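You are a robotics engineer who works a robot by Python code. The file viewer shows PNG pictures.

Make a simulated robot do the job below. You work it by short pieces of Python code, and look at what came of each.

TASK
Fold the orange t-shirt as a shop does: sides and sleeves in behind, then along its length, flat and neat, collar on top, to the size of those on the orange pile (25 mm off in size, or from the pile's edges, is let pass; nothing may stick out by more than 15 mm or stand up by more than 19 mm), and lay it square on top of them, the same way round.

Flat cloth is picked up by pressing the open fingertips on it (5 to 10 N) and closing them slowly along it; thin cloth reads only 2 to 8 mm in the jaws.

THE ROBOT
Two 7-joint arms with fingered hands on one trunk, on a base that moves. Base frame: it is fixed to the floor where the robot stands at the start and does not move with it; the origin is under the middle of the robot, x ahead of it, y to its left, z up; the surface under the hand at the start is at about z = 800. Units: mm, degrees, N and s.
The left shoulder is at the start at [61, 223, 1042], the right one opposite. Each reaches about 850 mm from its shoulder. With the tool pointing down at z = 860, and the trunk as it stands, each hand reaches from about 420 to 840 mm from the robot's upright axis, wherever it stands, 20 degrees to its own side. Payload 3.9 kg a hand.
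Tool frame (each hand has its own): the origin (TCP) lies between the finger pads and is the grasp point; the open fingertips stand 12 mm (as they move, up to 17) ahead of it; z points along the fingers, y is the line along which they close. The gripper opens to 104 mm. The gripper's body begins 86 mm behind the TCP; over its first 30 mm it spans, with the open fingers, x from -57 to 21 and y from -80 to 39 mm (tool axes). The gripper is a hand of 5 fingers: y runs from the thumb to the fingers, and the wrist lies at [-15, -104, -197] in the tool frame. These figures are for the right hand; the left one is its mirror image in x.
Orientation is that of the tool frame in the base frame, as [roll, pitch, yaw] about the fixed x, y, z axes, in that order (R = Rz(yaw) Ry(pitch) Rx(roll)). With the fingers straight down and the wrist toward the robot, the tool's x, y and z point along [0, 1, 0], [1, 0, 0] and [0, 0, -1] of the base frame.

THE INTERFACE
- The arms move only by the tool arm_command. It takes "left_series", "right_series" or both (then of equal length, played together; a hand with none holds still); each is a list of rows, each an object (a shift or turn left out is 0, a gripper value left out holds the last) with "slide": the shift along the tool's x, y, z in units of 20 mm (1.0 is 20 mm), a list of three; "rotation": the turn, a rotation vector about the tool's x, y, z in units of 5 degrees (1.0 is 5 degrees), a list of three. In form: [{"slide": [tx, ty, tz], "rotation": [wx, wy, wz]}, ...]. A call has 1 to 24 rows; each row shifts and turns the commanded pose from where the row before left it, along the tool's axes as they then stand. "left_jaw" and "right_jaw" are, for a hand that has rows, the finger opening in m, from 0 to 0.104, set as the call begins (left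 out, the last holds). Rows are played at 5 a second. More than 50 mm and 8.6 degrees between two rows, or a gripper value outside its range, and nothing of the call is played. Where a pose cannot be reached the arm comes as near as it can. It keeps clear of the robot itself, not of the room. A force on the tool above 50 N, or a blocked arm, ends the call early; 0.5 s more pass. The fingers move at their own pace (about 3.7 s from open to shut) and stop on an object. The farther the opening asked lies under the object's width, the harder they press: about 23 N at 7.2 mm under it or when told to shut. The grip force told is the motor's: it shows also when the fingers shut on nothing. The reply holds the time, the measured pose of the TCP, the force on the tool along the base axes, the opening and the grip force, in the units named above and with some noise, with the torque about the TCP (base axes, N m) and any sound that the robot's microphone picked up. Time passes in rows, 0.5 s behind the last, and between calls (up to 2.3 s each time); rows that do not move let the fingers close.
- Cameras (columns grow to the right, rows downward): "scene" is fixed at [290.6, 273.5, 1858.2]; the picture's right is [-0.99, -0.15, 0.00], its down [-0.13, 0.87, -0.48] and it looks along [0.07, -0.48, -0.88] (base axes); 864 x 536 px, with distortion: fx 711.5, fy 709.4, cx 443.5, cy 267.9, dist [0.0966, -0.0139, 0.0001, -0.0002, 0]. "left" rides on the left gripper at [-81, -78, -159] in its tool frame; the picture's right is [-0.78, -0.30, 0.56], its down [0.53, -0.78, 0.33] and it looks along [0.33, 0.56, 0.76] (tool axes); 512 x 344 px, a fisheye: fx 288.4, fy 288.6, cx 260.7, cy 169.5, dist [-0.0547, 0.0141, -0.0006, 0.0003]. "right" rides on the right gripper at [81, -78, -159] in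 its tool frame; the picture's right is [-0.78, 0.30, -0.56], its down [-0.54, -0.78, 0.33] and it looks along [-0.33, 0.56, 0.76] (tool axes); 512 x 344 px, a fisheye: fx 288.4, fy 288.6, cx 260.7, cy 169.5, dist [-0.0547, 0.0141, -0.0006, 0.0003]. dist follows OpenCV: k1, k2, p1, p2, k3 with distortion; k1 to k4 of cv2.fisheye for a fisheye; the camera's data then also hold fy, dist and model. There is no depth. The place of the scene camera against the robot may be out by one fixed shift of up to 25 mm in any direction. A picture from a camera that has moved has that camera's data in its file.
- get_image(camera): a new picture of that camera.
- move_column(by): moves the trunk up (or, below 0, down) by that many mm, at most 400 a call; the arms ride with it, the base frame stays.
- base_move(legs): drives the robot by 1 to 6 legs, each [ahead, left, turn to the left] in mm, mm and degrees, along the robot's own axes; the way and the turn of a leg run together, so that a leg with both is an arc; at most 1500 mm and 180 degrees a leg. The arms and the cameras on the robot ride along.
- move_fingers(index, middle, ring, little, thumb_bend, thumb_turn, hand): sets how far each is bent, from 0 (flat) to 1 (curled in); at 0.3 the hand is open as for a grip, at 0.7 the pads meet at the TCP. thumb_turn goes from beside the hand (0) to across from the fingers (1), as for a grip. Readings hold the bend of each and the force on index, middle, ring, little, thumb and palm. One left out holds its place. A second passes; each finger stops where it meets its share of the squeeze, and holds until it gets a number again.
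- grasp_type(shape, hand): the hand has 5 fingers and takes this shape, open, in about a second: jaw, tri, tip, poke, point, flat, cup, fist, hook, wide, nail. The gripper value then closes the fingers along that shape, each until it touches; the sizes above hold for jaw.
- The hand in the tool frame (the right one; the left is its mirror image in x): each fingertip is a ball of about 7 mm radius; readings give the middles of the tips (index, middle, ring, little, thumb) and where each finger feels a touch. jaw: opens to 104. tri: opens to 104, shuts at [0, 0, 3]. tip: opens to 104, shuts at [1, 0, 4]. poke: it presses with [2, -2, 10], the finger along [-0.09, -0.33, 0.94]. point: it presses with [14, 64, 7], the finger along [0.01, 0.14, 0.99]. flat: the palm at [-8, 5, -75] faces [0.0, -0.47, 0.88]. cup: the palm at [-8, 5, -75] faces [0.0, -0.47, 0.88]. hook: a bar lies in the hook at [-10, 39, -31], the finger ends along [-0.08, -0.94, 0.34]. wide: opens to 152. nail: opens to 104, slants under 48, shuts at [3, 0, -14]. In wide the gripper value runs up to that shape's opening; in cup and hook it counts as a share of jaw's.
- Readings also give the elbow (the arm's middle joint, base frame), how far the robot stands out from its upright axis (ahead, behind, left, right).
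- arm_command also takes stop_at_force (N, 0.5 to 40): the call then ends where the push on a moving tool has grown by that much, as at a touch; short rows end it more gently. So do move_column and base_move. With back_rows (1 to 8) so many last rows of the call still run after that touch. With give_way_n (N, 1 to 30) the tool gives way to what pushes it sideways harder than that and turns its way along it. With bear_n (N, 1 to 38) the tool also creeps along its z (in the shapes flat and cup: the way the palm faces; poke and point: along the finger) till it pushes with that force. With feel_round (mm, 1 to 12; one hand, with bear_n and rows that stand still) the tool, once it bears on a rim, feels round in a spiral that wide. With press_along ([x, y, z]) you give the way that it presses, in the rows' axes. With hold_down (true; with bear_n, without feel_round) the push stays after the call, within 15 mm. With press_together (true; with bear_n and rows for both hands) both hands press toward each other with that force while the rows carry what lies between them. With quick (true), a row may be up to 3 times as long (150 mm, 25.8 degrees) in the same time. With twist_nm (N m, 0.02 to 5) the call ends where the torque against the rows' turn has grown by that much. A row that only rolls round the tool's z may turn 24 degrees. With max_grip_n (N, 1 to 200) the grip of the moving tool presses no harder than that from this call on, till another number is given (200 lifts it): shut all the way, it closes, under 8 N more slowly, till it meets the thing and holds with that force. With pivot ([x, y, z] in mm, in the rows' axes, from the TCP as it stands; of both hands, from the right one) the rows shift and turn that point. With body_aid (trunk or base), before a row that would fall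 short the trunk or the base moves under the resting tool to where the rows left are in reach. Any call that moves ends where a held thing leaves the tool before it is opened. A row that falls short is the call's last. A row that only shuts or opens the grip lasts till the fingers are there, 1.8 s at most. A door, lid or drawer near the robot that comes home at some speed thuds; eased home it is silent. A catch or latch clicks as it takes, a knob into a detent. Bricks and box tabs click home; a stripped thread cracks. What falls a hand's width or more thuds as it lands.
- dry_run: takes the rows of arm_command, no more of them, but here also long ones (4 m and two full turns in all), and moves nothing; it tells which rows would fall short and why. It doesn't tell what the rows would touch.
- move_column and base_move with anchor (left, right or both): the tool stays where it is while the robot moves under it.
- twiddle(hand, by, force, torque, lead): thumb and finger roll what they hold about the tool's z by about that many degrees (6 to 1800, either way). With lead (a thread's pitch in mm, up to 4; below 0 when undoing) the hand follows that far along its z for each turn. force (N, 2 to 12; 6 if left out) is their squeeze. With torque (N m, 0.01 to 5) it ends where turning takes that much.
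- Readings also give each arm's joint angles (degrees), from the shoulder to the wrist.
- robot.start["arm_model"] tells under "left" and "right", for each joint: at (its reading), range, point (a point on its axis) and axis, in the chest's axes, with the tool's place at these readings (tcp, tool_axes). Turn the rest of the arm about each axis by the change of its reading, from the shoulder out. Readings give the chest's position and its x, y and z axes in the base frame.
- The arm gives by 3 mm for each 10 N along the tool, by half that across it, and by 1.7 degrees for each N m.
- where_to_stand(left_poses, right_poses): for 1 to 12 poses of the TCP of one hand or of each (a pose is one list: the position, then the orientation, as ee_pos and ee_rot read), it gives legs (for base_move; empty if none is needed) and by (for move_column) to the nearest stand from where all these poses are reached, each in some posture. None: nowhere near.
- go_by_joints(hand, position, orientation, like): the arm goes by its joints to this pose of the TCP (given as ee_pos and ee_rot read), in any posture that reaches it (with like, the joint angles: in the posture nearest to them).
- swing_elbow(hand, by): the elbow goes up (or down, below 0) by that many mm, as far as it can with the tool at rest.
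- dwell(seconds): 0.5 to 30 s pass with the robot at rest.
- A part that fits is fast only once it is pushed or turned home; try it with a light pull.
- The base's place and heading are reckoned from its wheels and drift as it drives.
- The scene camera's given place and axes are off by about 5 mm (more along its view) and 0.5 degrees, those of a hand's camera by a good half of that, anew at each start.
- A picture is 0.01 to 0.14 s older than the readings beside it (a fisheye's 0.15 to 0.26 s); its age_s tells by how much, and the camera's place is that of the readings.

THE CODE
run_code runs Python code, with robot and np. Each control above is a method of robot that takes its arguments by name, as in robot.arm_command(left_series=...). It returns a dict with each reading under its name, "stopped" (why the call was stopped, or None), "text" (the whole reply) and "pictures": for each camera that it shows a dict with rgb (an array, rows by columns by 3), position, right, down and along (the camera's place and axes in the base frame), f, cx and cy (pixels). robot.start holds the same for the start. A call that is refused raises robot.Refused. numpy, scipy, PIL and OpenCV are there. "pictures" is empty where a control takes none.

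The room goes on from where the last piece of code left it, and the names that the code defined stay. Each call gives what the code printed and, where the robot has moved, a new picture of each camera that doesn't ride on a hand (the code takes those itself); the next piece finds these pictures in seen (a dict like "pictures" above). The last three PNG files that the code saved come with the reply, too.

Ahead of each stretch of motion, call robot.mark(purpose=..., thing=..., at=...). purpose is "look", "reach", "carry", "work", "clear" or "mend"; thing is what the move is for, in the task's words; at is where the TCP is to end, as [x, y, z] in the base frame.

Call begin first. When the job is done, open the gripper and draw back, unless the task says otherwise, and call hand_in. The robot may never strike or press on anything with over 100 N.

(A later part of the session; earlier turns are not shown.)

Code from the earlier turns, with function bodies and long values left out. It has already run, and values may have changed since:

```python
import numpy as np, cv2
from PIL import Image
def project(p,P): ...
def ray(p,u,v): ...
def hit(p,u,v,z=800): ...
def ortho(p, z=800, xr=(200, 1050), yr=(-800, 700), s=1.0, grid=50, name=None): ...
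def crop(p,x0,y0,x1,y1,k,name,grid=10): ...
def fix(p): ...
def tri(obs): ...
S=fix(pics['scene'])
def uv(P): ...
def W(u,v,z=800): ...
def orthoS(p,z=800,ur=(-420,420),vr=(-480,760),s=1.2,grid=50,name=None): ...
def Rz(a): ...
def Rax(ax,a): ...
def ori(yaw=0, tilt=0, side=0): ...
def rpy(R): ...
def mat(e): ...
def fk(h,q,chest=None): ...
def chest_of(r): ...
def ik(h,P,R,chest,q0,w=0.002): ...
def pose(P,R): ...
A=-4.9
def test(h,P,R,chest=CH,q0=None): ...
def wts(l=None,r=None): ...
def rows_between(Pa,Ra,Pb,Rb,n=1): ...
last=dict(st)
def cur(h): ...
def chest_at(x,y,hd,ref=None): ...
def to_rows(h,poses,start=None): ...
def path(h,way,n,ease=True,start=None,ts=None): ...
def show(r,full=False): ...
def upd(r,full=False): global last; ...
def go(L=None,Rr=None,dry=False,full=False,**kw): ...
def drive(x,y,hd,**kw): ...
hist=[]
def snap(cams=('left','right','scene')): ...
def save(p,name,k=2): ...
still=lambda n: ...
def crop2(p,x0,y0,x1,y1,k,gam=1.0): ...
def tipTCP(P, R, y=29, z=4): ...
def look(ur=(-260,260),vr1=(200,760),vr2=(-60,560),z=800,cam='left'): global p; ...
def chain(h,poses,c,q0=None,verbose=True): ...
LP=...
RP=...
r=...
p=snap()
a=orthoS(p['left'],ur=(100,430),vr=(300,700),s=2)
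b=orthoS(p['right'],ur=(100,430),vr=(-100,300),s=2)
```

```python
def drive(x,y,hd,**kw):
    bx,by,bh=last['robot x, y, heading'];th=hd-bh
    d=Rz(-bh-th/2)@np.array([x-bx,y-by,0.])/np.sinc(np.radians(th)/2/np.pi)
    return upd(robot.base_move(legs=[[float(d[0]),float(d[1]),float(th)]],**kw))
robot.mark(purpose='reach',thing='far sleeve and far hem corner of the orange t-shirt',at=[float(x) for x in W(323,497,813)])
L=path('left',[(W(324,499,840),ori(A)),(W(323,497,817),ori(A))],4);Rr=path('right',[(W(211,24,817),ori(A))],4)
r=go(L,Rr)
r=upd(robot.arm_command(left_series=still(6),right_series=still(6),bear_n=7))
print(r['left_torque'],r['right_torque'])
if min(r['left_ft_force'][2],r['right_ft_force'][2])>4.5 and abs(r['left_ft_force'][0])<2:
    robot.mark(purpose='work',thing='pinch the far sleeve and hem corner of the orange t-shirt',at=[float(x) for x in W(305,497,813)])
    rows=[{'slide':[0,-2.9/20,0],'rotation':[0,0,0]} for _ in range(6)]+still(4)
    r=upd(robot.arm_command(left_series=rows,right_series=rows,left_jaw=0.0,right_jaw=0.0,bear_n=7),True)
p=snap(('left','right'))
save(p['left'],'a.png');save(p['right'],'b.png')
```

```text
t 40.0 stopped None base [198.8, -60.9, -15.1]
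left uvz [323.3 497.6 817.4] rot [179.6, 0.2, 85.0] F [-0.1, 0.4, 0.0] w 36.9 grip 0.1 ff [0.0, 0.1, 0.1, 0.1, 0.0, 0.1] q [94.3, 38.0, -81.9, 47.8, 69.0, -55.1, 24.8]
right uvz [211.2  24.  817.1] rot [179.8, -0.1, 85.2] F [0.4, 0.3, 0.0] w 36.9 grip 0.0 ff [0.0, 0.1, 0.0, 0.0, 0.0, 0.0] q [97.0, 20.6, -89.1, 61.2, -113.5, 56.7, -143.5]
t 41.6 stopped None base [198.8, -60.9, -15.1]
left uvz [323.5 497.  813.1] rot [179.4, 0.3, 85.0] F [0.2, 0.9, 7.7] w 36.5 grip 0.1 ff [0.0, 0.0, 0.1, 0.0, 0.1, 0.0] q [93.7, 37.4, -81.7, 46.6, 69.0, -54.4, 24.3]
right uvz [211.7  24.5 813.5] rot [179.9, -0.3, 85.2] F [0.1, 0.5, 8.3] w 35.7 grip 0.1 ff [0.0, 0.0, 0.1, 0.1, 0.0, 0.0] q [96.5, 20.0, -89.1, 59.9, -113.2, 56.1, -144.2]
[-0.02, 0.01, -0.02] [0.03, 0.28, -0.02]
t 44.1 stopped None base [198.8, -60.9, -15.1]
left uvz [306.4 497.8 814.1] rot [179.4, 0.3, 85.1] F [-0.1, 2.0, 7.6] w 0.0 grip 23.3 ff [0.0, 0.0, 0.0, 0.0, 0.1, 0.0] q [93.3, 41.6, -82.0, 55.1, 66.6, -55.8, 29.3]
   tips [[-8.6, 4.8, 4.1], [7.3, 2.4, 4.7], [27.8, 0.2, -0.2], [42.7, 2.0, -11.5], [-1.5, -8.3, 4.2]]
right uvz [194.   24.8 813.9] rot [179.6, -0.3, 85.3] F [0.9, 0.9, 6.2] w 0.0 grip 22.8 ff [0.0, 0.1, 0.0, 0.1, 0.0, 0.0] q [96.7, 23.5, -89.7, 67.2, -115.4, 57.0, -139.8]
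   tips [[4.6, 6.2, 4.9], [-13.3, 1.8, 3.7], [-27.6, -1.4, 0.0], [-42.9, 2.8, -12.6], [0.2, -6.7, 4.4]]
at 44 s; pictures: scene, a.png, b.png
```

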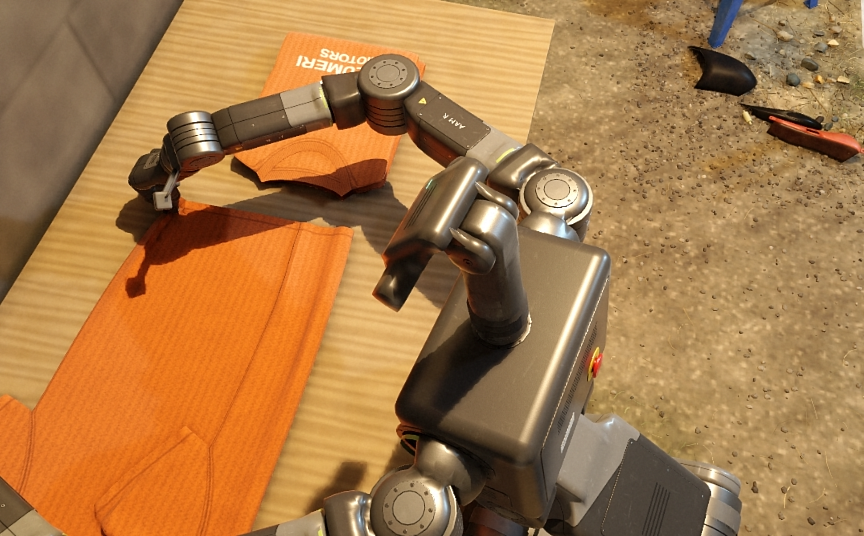

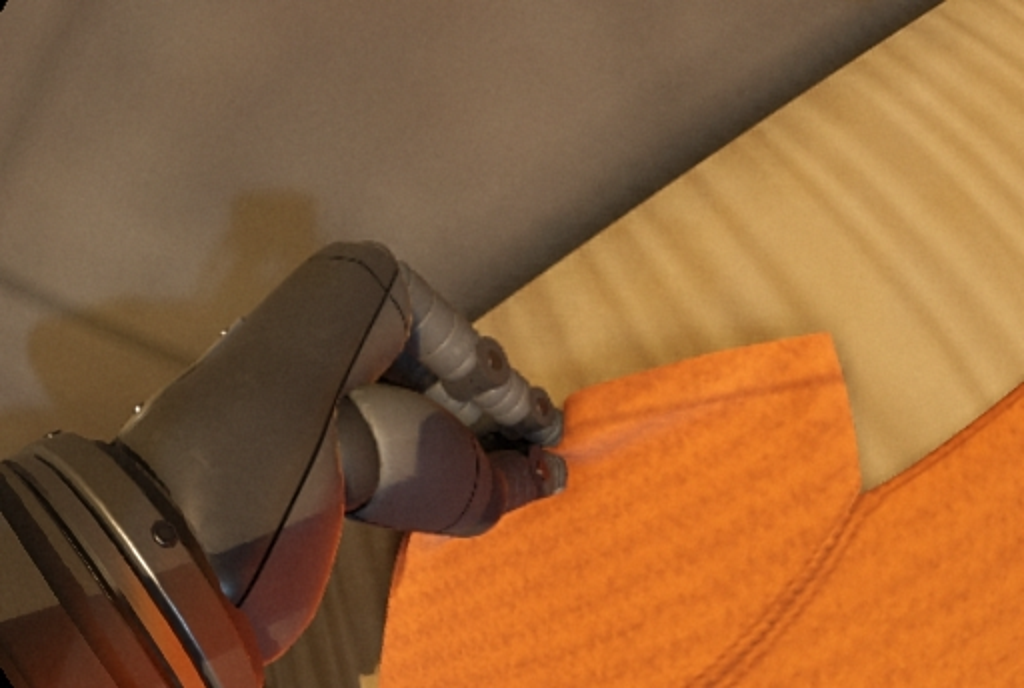

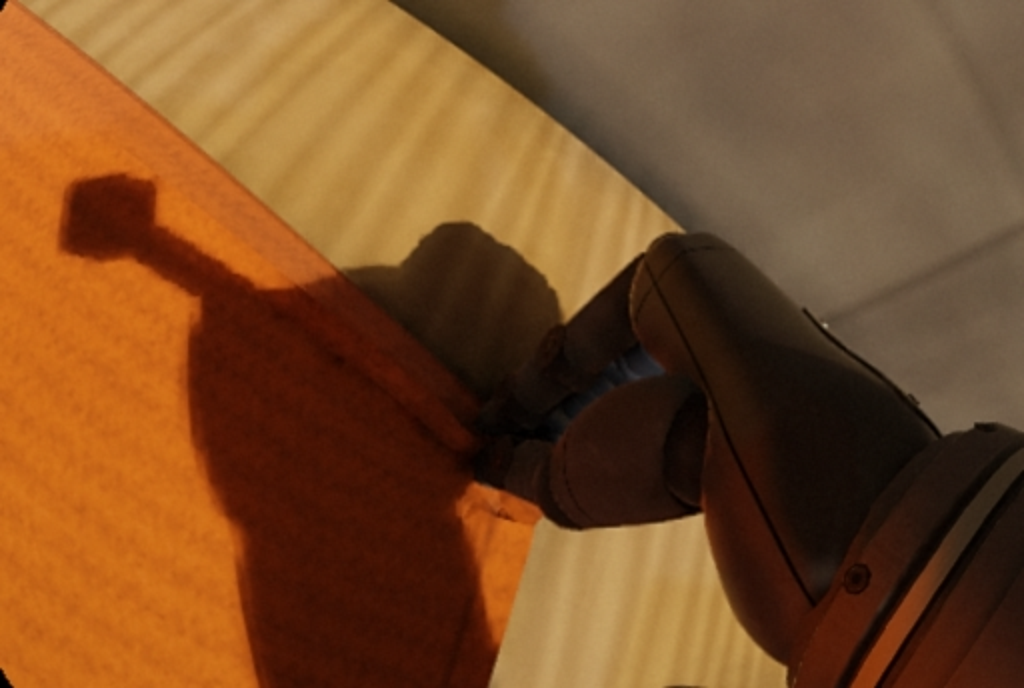

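```python
robot.mark(purpose='work',thing='fold the far side and sleeve of the orange t-shirt in',at=[float(x) for x in W(150,499,958)])
L=path('left',[(W(292,497,850),ori(A)),(W(238,498,915),ori(A,2)),(W(150,499,958),ori(A,5))],12)
Rr=path('right',[(W(189,24,828),ori(A)),(W(172,22,847),ori(A,5)),(W(145,21,856),ori(A,12))],12)
t=robot.dry_run(left_series=to_rows('left',L),right_series=to_rows('right',Rr))['text'];print(t)
if t.startswith('every row'):
    r=go(L,Rr);p=snap();save(p['left'],'a.png');save(p['right'],'b.png')
print(uv(hit(S,555,18)),uv(hit(S,722,70,0)),uv(hit(S,815,140,0)),uv(hit(S,716,45,0)))
```

```text
every row is in reach
left fingertips at the last pose, as now bent (base frame): [[847.0, 114.0, 951.0], [846.0, 129.0, 950.0], [846.0, 150.0, 955.0], [848.0, 165.0, 967.0], [836.0, 121.0, 950.0]]
right fingertips at the last pose, as now bent (base frame): [[805.0, -346.0, 848.0], [799.0, -363.0, 849.0], [794.0, -378.0, 852.0], [793.0, -393.0, 864.0], [791.0, -349.0, 847.0]]
t 47.4 stopped None base [198.8, -60.9, -15.2]
left uvz [151.1 497.4 953.8] rot [175.5, -0.2, 85.4] F [-0.2, 0.4, 0.1] w 0.0 grip 23.6 ff [0.0, 0.1, 0.0, 0.1, 0.0, 0.0] q [104.8, 65.4, -77.1, 104.2, 64.4, -78.8, 49.5]
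right uvz [145.5  20.8 852.1] rot [168.4, 0.2, 84.7] F [0.4, 0.8, -0.5] w 0.0 grip 23.1 ff [0.0, 0.1, 0.0, 0.0, 0.0, 0.0] q [98.2, 36.4, -89.9, 93.8, -132.0, 58.5, -120.9]
[-381.4 -596.3  800. ] [ -943.4 -1371.2     0. ] [-1244.4 -1126.8    -0. ] [ -915.8 -1484.7     0. ]
at 48 s; pictures: scene, a.png, b.png
```

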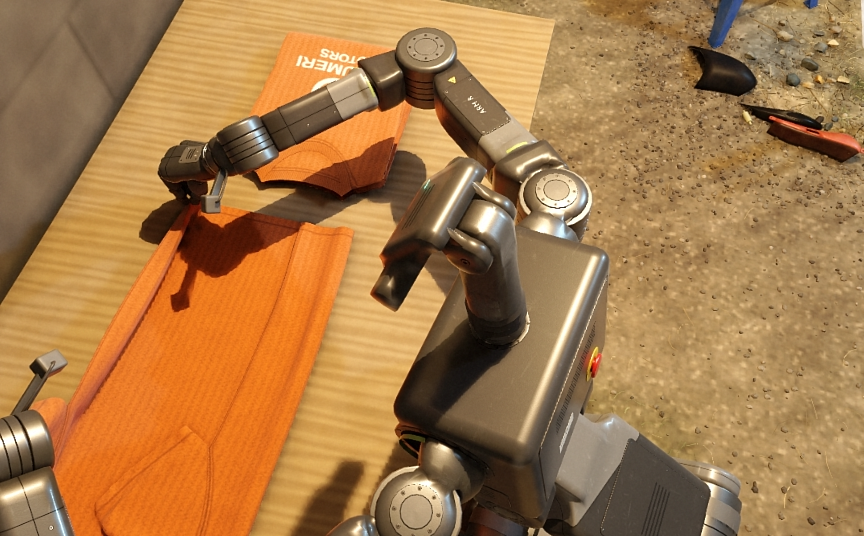

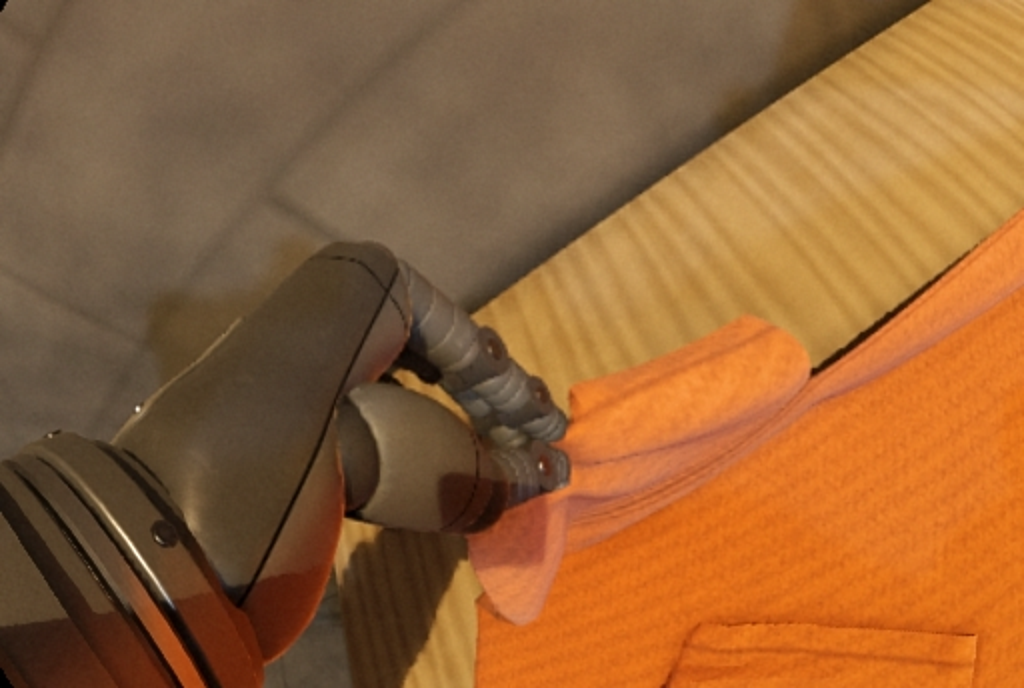

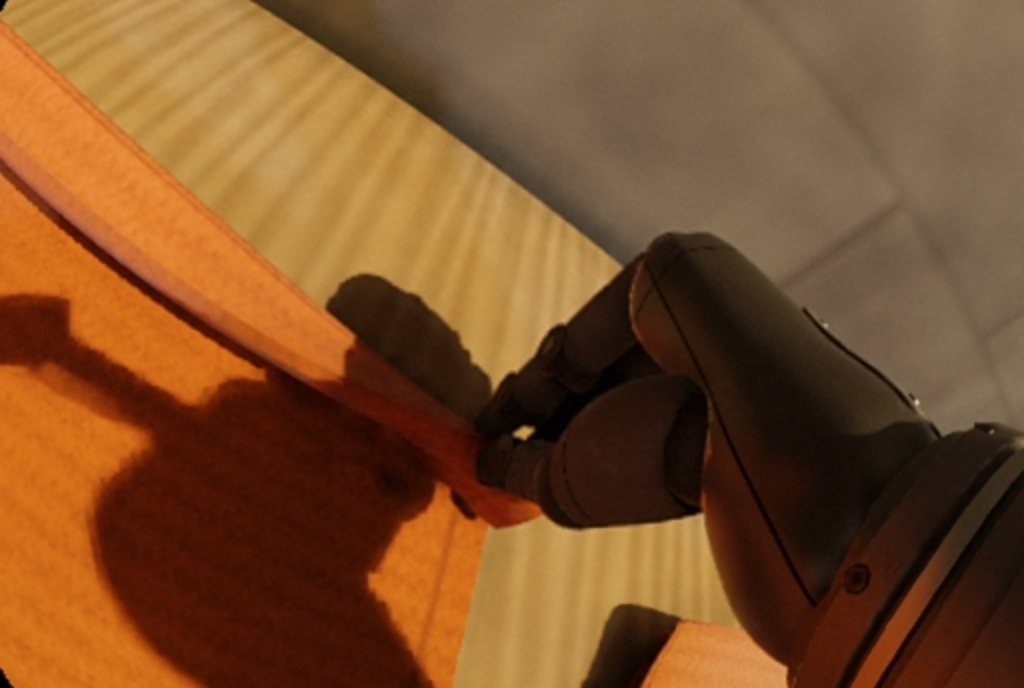

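```python
robot.mark(purpose='work',thing='fold the far side and sleeve of the orange t-shirt in',at=[float(x) for x in W(-10,497,836)])
r=drive(180,-78,-4.9,anchor='both')
L=path('left',[(W(70,498,925),ori(A,8)),(W(10,497,865),ori(A,10)),(W(-10,497,836),ori(A,10))],12)
Rr=path('right',[(W(112,21,848),ori(A,18)),(W(90,23,828),ori(A,22))],12)
t=robot.dry_run(left_series=to_rows('left',L),right_series=to_rows('right',Rr))['text'];print(t)
if t.startswith('every row') and not r['stopped']:
    r=go(L,Rr);look()
```

```text
t 50.1 stopped None base [179.0, -78.3, -5.1]
left uvz [151.4 497.8 954.7] rot [175.4, -0.1, 85.4] F [-0.6, 0.2, -0.1] w 0.0 grip 22.6 ff [0.0, 0.1, 0.0, 0.1, 0.0, 0.0] q [104.6, 48.7, -78.1, 90.2, 64.8, -74.1, 43.0]
right uvz [146.3  21.5 851.8] rot [168.2, 0.2, 85.1] F [0.2, 0.6, -0.5] w 0.0 grip 22.5 ff [0.0, 0.0, 0.0, 0.0, 0.1, 0.0] q [97.5, 48.4, -89.4, 100.1, -134.4, 61.2, -116.9]
every row is in reach
left fingertips at the last pose, as now bent (base frame): [[688.0, 129.0, 831.0], [687.0, 143.0, 831.0], [686.0, 164.0, 836.0], [687.0, 179.0, 848.0], [677.0, 136.0, 830.0]]
right fingertips at the last pose, as now bent (base frame): [[751.0, -338.0, 826.0], [745.0, -356.0, 824.0], [739.0, -370.0, 828.0], [736.0, -385.0, 840.0], [738.0, -342.0, 822.0]]
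t 53.7 stopped None base [179.0, -78.2, -5.1]
left uvz [ -9.1 495.9 835.4] rot [170.2, -0.2, 85.0] F [-0.3, 0.2, 0.1] w 0.0 grip 22.7 ff [0.0, 0.1, 0.0, 0.1, 0.0, 0.0] q [88.0, 71.6, -83.0, 132.9, 40.6, -69.2, 70.1]
right uvz [ 89.9  23.5 828.1] rot [157.9, -0.2, 85.0] F [0.2, 0.3, -0.4] w 0.0 grip 23.5 ff [0.1, 0.0, 0.0, 0.0, 0.1, 0.0] q [89.0, 56.7, -90.0, 118.2, -158.0, 63.0, -100.2]
at 54 s; pictures: scene, a.png, b.png, c.png
```

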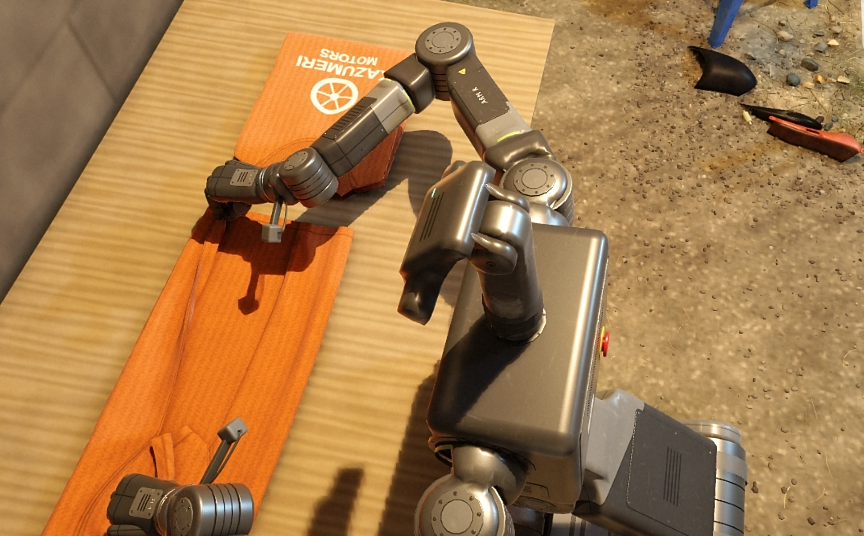

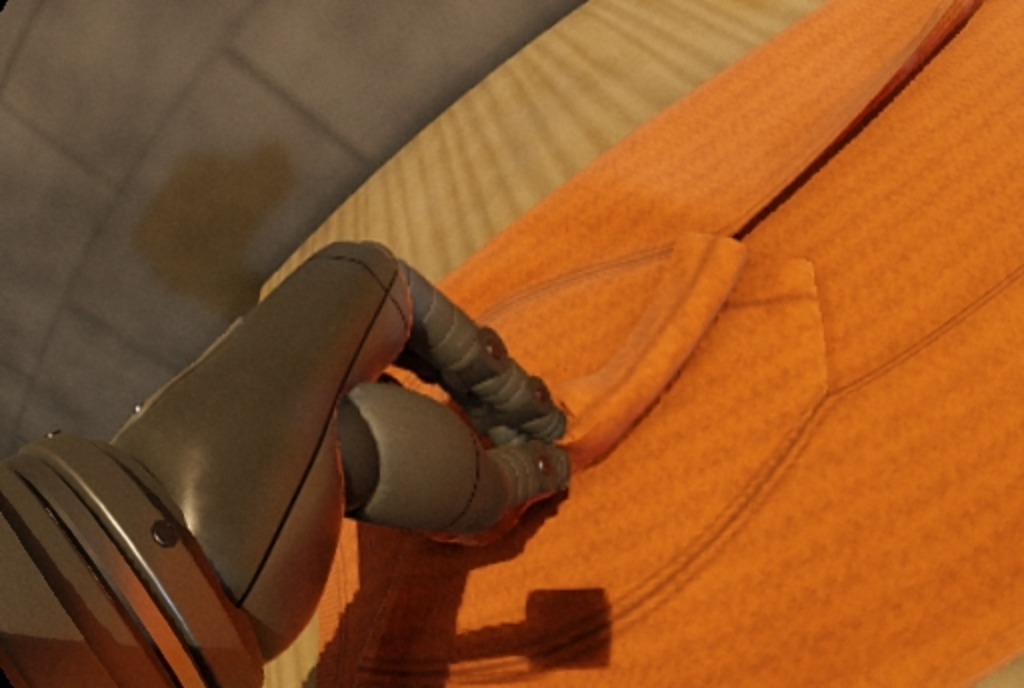

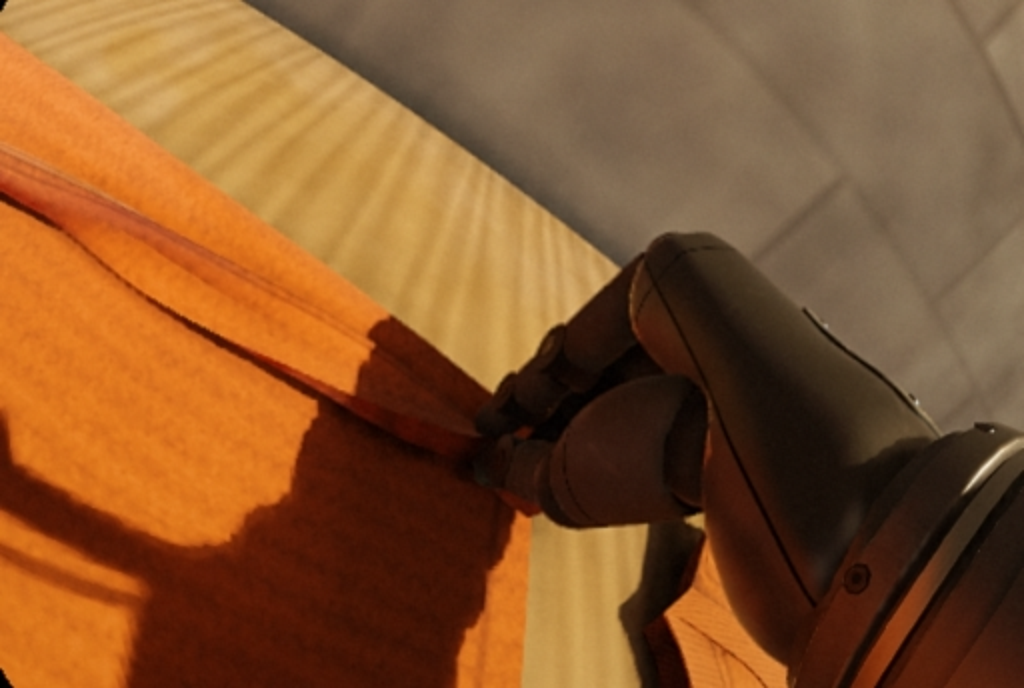

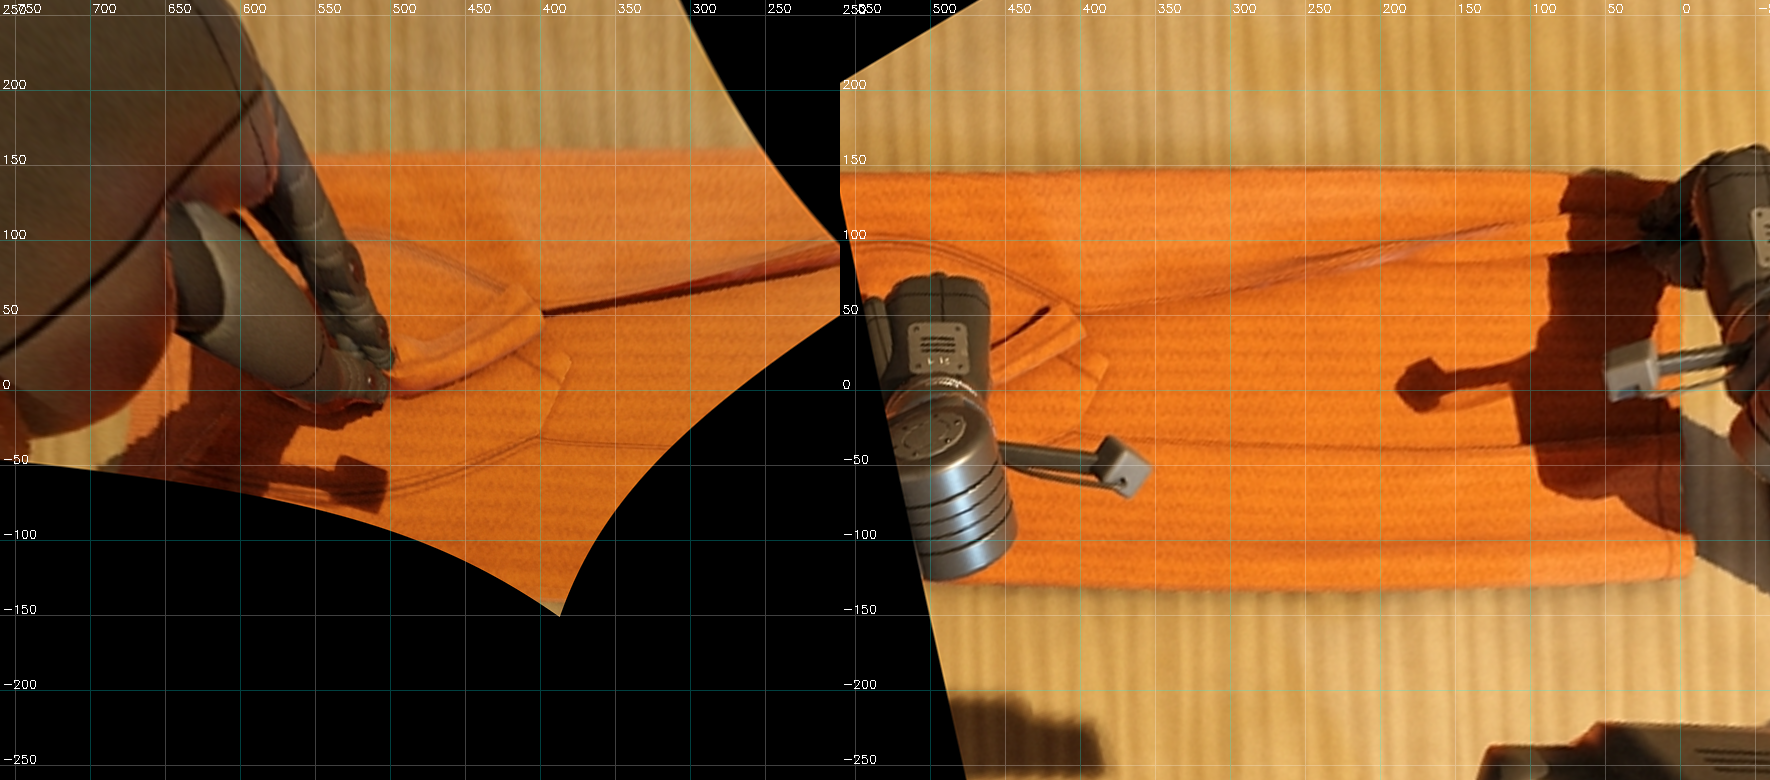

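```python
robot.mark(purpose='clear',thing='far side of the orange t-shirt',at=[float(x) for x in W(-10,497,872)])
L=path('left',[(W(-22,497,834),ori(A,2)),(W(-28,497,848),ori(A,-6)),(W(-10,497,872),ori(A,-12))],11,ts=[0,.45,.72,1],ease=False)
Rr=path('right',[(W(77,23,828),ori(A,8)),(W(72,26,842),ori(A,-3)),(W(88,38,868),ori(A,-12))],11,ts=[0,.45,.72,1],ease=False)
r=go(L,Rr,left_jaw=0.040,right_jaw=0.040)
look()
```

```text
t 56.5 stopped None base [179.0, -78.2, -5.1]
left uvz [-10.5 497.1 872.2] rot [-168.2, 0.2, 85.2] F [0.2, 0.4, 0.1] w 38.4 grip 0.1 ff [0.0, 0.0, 0.0, 0.0, 0.0, 0.0] q [99.1, 63.2, -80.0, 117.3, 73.2, -83.4, 54.7]
right uvz [ 88.2  38.1 868.1] rot [-167.9, 0.1, 85.1] F [0.0, 0.3, 0.4] w 39.5 grip 0.2 ff [0.0, 0.0, 0.1, 0.0, 0.1, 0.0] q [103.6, 43.3, -87.5, 93.6, -106.6, 78.7, -128.8]
at 57 s; pictures: scene, a.png, b.png, c.png
```

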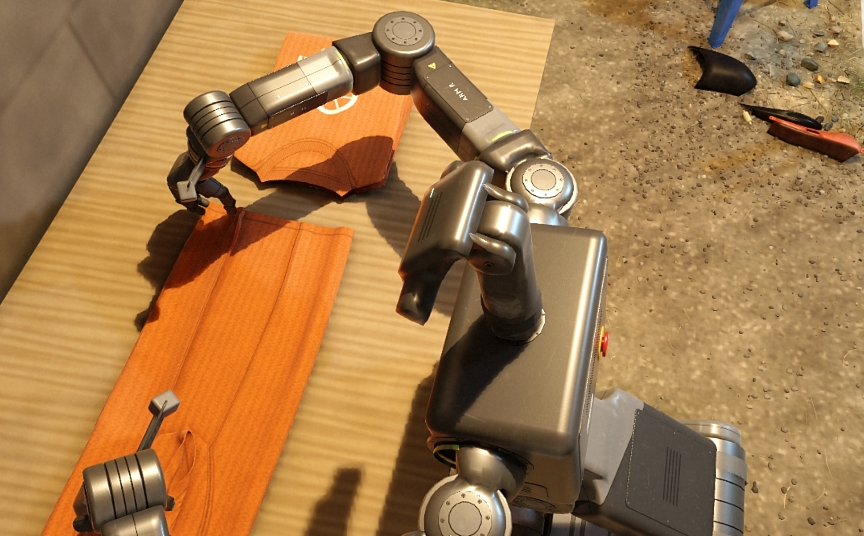

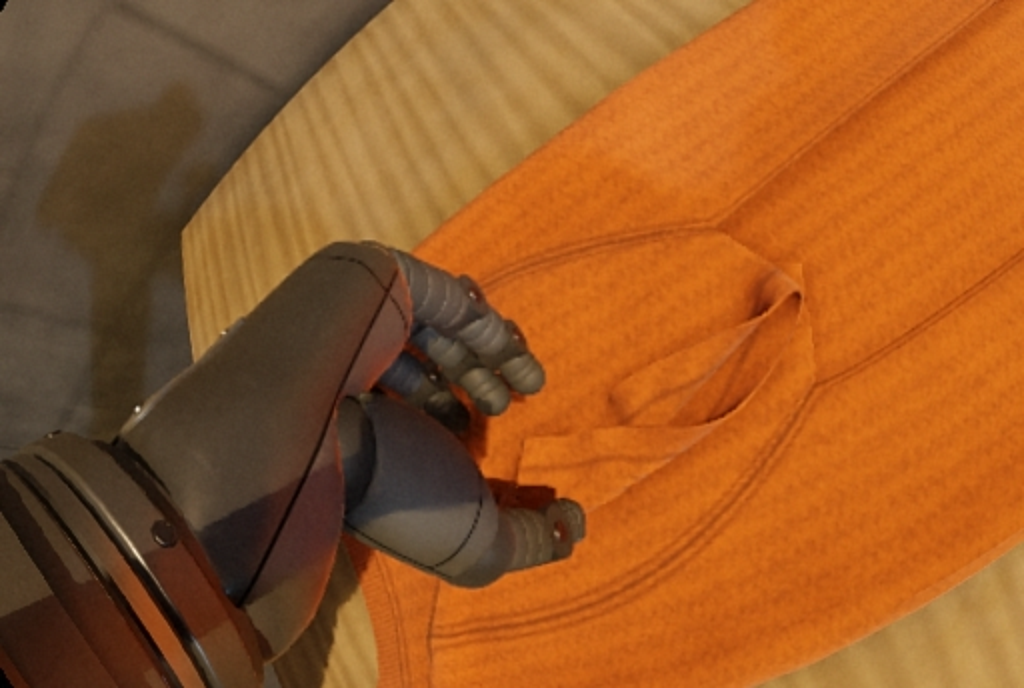

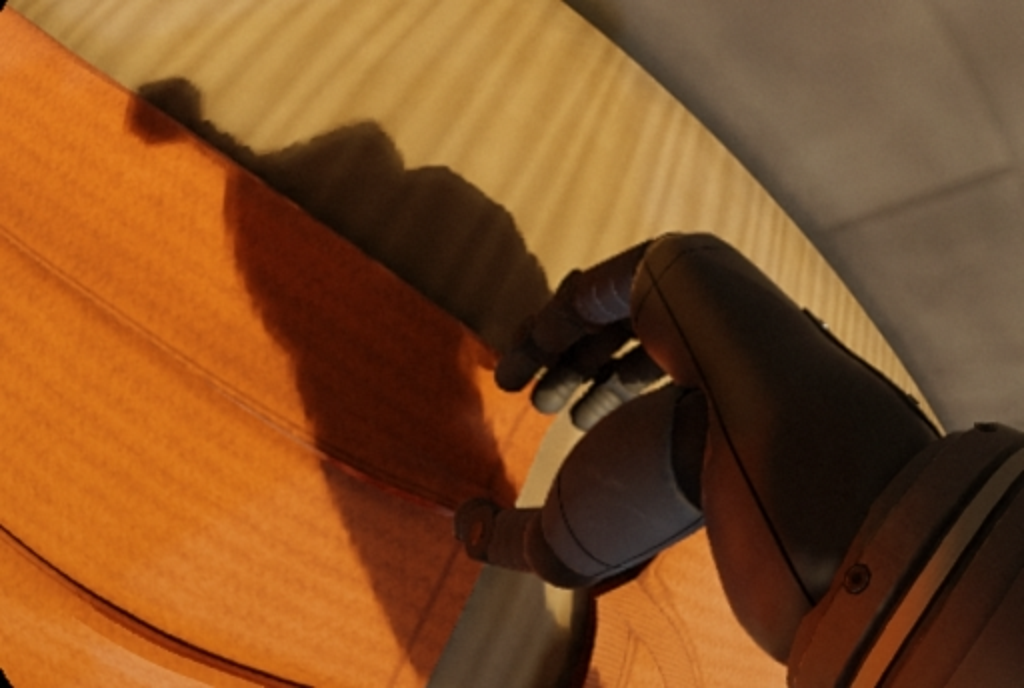

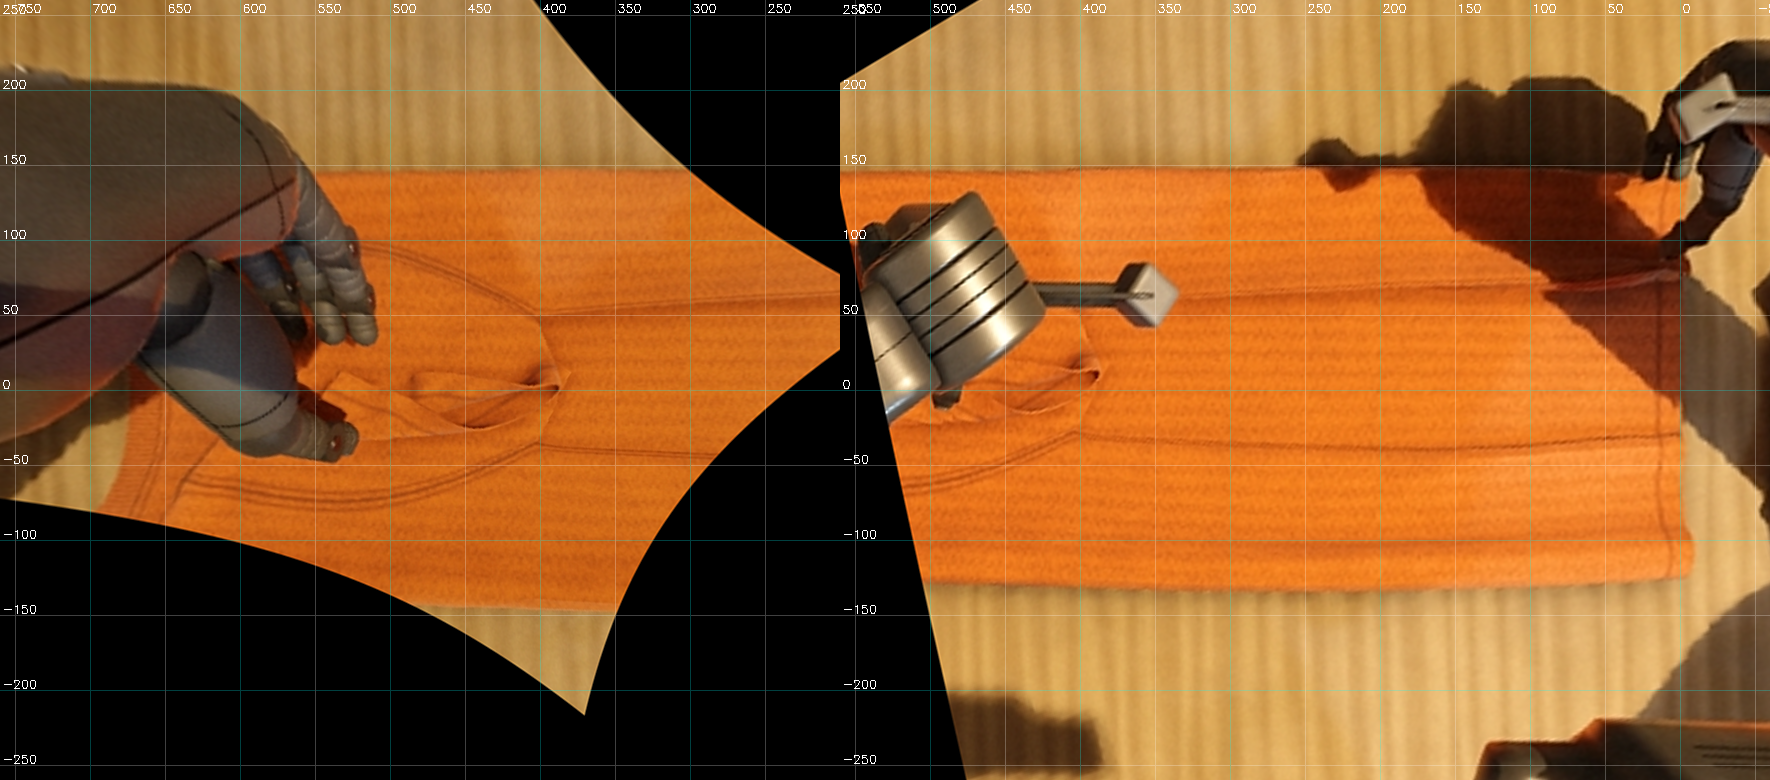

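```python
RLs=ori(A,-12);RRs=ori(A,-12)
tt=lambda u,v,z,R: (tipTCP(W(u,v,z),R,y=27),R)
robot.mark(purpose='work',thing='smooth the folded cuff and hem corner of the orange t-shirt',at=[float(x) for x in tt(-92,492,817,RLs)[0]])
L=path('left',[tt(36,474,840,RLs),tt(34,470,818,RLs)],5)
Rr=path('right',[tt(106,40,840,RRs),tt(98,40,820,RRs)],5)
L+=path('left',[tt(-92,492,817,RLs)],10,start=L[-1],ease=False)
Rr+=path('right',[tt(84,40,816,RRs),tt(35,40,815,RRs)],10,start=Rr[-1],ease=False)
L+=path('left',[tt(-92,492,890,RLs)],4,start=L[-1])
Rr+=path('right',[tt(25,40,890,RRs)],4,start=Rr[-1])
t=robot.dry_run(left_series=to_rows('left',L),right_series=to_rows('right',Rr))['text'];print(t)
if t.startswith('every row'):
    r=go(L,Rr);look()
```

```text
every row is in reach
left fingertips at the last pose, as now bent (base frame): [[601.0, 134.0, 890.0], [602.0, 151.0, 891.0], [605.0, 168.0, 894.0], [611.0, 182.0, 905.0], [548.0, 144.0, 902.0]]
right fingertips at the last pose, as now bent (base frame): [[680.0, -314.0, 890.0], [678.0, -331.0, 890.0], [678.0, -348.0, 894.0], [682.0, -364.0, 905.0], [626.0, -316.0, 902.0]]
t 60.9 stopped None base [179.0, -78.2, -5.1]
left uvz [-117.3  491.9  899.8] rot [-168.1, 0.2, 85.2] F [-0.1, 0.2, 0.0] w 39.5 grip 0.0 ff [0.0, 0.0, 0.1, 0.0, 0.0, 0.0] q [101.6, 73.2, -74.1, 137.9, 80.4, -90.4, 64.1]
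right uvz [-3.000e-01  3.930e+01  8.994e+02] rot [-167.8, 0.1, 85.0] F [-0.2, 0.0, -0.2] w 39.5 grip 0.0 ff [0.0, 0.1, 0.0, 0.0, 0.1, 0.0] q [107.4, 52.0, -85.5, 113.6, -103.7, 85.6, -118.6]
at 61 s; pictures: scene, a.png, b.png, c.png
```

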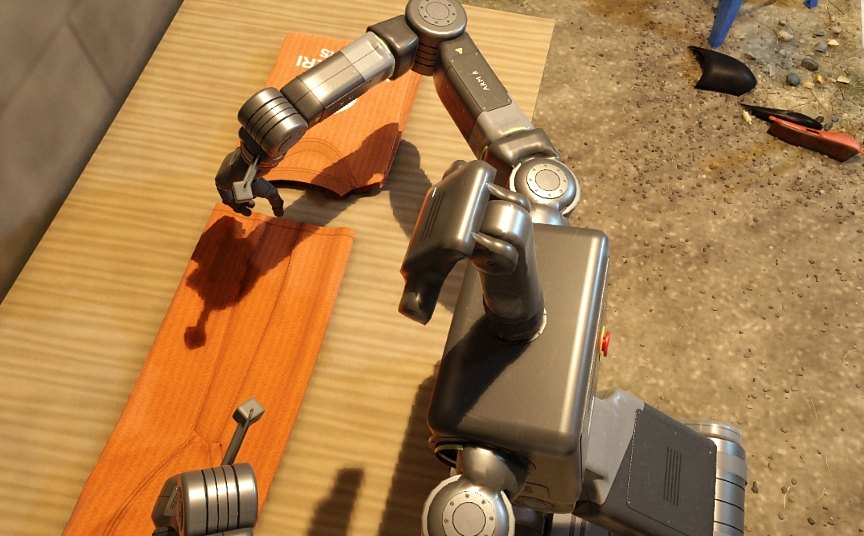

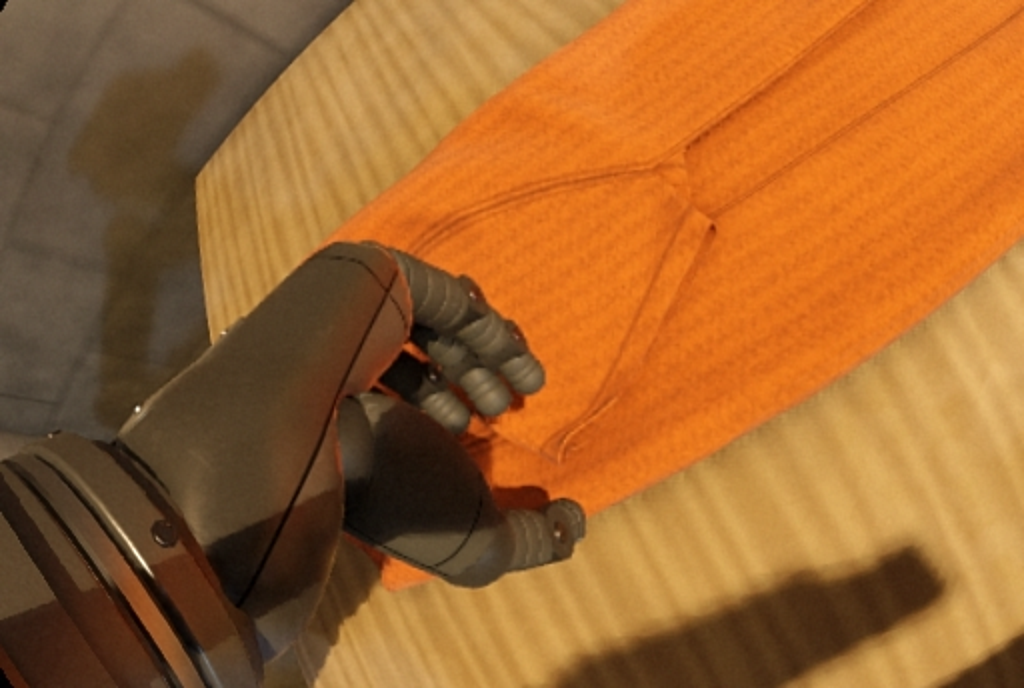

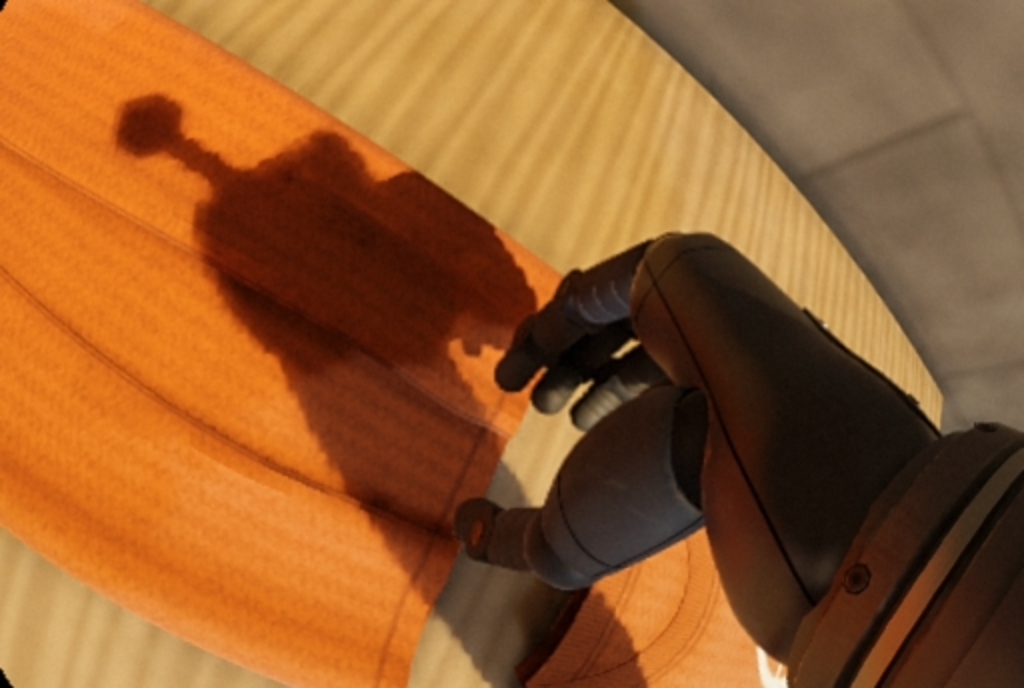

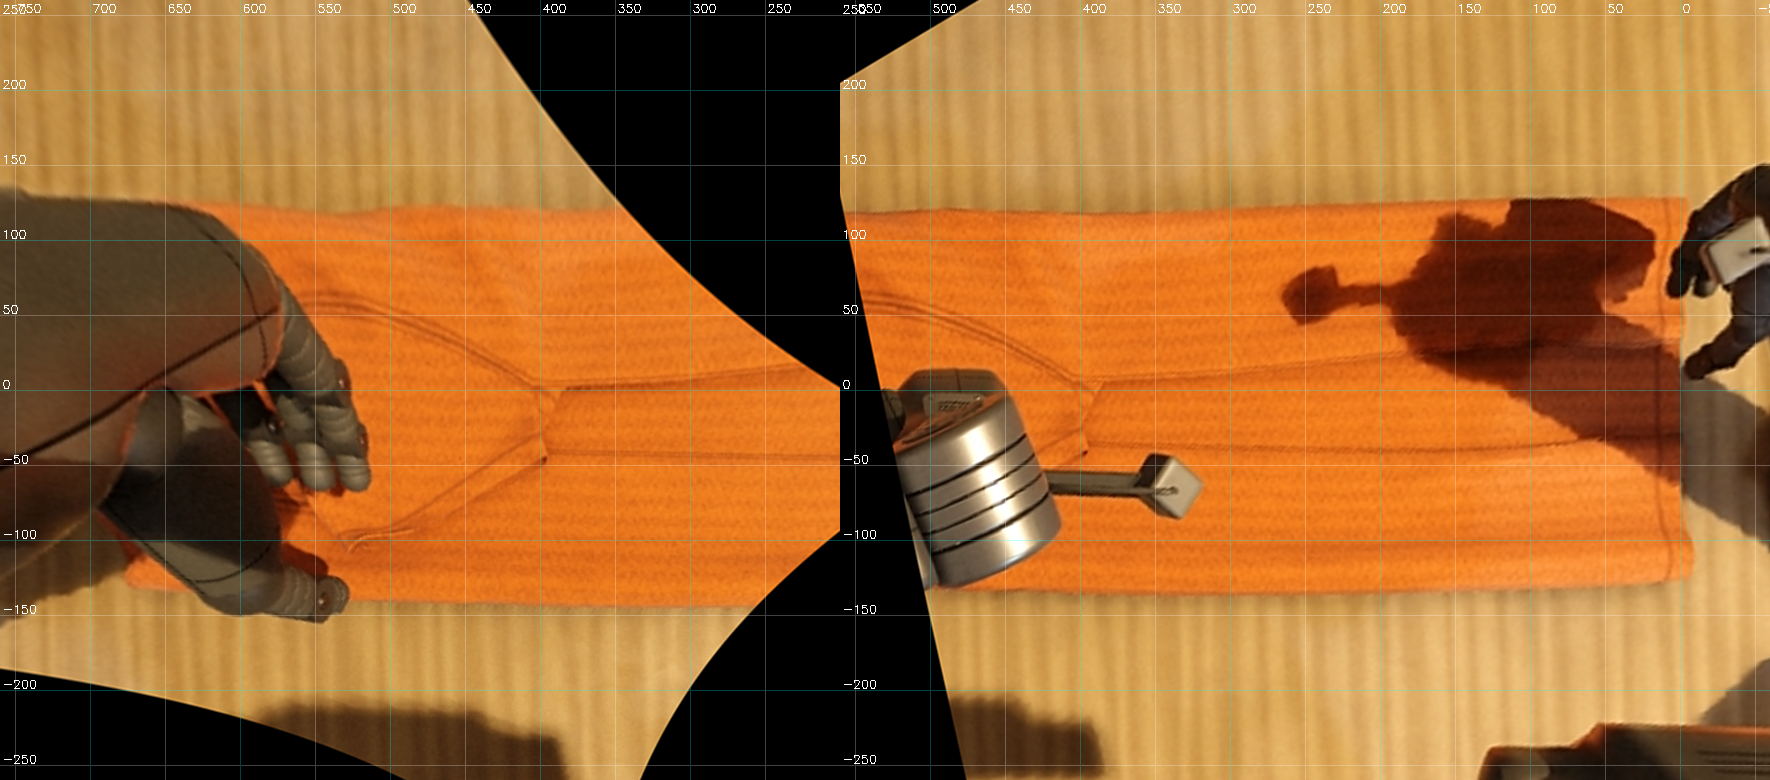

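```python
Image.fromarray(crop2(p['left'],200,40,440,290,5)).save('a.png')
def edges(pic,vs,z=808,ur=(-220,220)):
    pic=fix(pic);out=[]
    us=np.arange(ur[0],ur[1],0.5)
    for v in vs:
        acc=0
        for dv in(-4,-2,0,2,4):
            q=project(pic,np.array([W(u,v+dv,z) for u in us])).astype(np.float32)
            c=cv2.remap(pic['rgb'],q[:,0][None],q[:,1][None],cv2.INTER_LINEAR)[0].astype(float)
            acc=acc+c
        c=acc/5;g=c[:,1]/(c[:,0]+1e-3);m=(g<0.635)&(c[:,0]>50)
        idx=np.where(m)[0]
        out.append((v,us[idx[0]],us[idx[-1]],us[idx[-1]]-us[idx[0]]) if len(idx) else (v,None))
    return out
for e in edges(p['scene'],range(20,480,50)): print(e)
print('pile');
for e in edges(hist[0]['scene'],range(-120,-390,-40),z=828): print(e)
orthoS(hist[2]['scene'],z=830,ur=(-200,200),vr=(-460,20),s=2.5,name='b.png')
```

```text
(20, np.float64(-129.0), np.float64(124.0), np.float64(253.0))
(70, np.float64(-132.5), np.float64(124.0), np.float64(256.5))
(120, np.float64(-134.0), np.float64(124.0), np.float64(258.0))
(170, np.float64(-136.0), np.float64(122.0), np.float64(258.0))
(220, np.float64(-138.5), np.float64(120.5), np.float64(259.0))
(270, np.float64(-139.0), np.float64(119.0), np.float64(258.0))
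(320, np.float64(-139.0), np.float64(116.5), np.float64(255.5))
(370, np.float64(-139.0), np.float64(115.0), np.float64(254.0))
(420, np.float64(-137.0), np.float64(116.0), np.float64(253.0))
(470, np.float64(-220.0), np.float64(117.0), np.float64(337.0))
pile
(-120, np.float64(-156.0), np.float64(126.5), np.float64(282.5))
(-160, np.float64(-156.0), np.float64(127.0), np.float64(283.0))
(-200, np.float64(-156.5), np.float64(127.0), np.float64(283.5))
(-240, np.float64(-157.0), np.float64(125.0), np.float64(282.0))
(-280, np.float64(-157.5), np.float64(125.0), np.float64(282.5))
(-320, np.float64(-158.0), np.float64(124.0), np.float64(282.0))
(-360, np.float64(-159.0), np.float64(126.0), np.float64(285.0))
Traceback (most recent call last):
  File "code26", line 19, in <module>
    orthoS(hist[2]['scene'],z=830,ur=(-200,200),vr=(-460,20),s=2.5,name='b.png')
           ~~~~~~~^^^^^^^^^
KeyError: 'scene'
at 61 s; pictures: a.png
```

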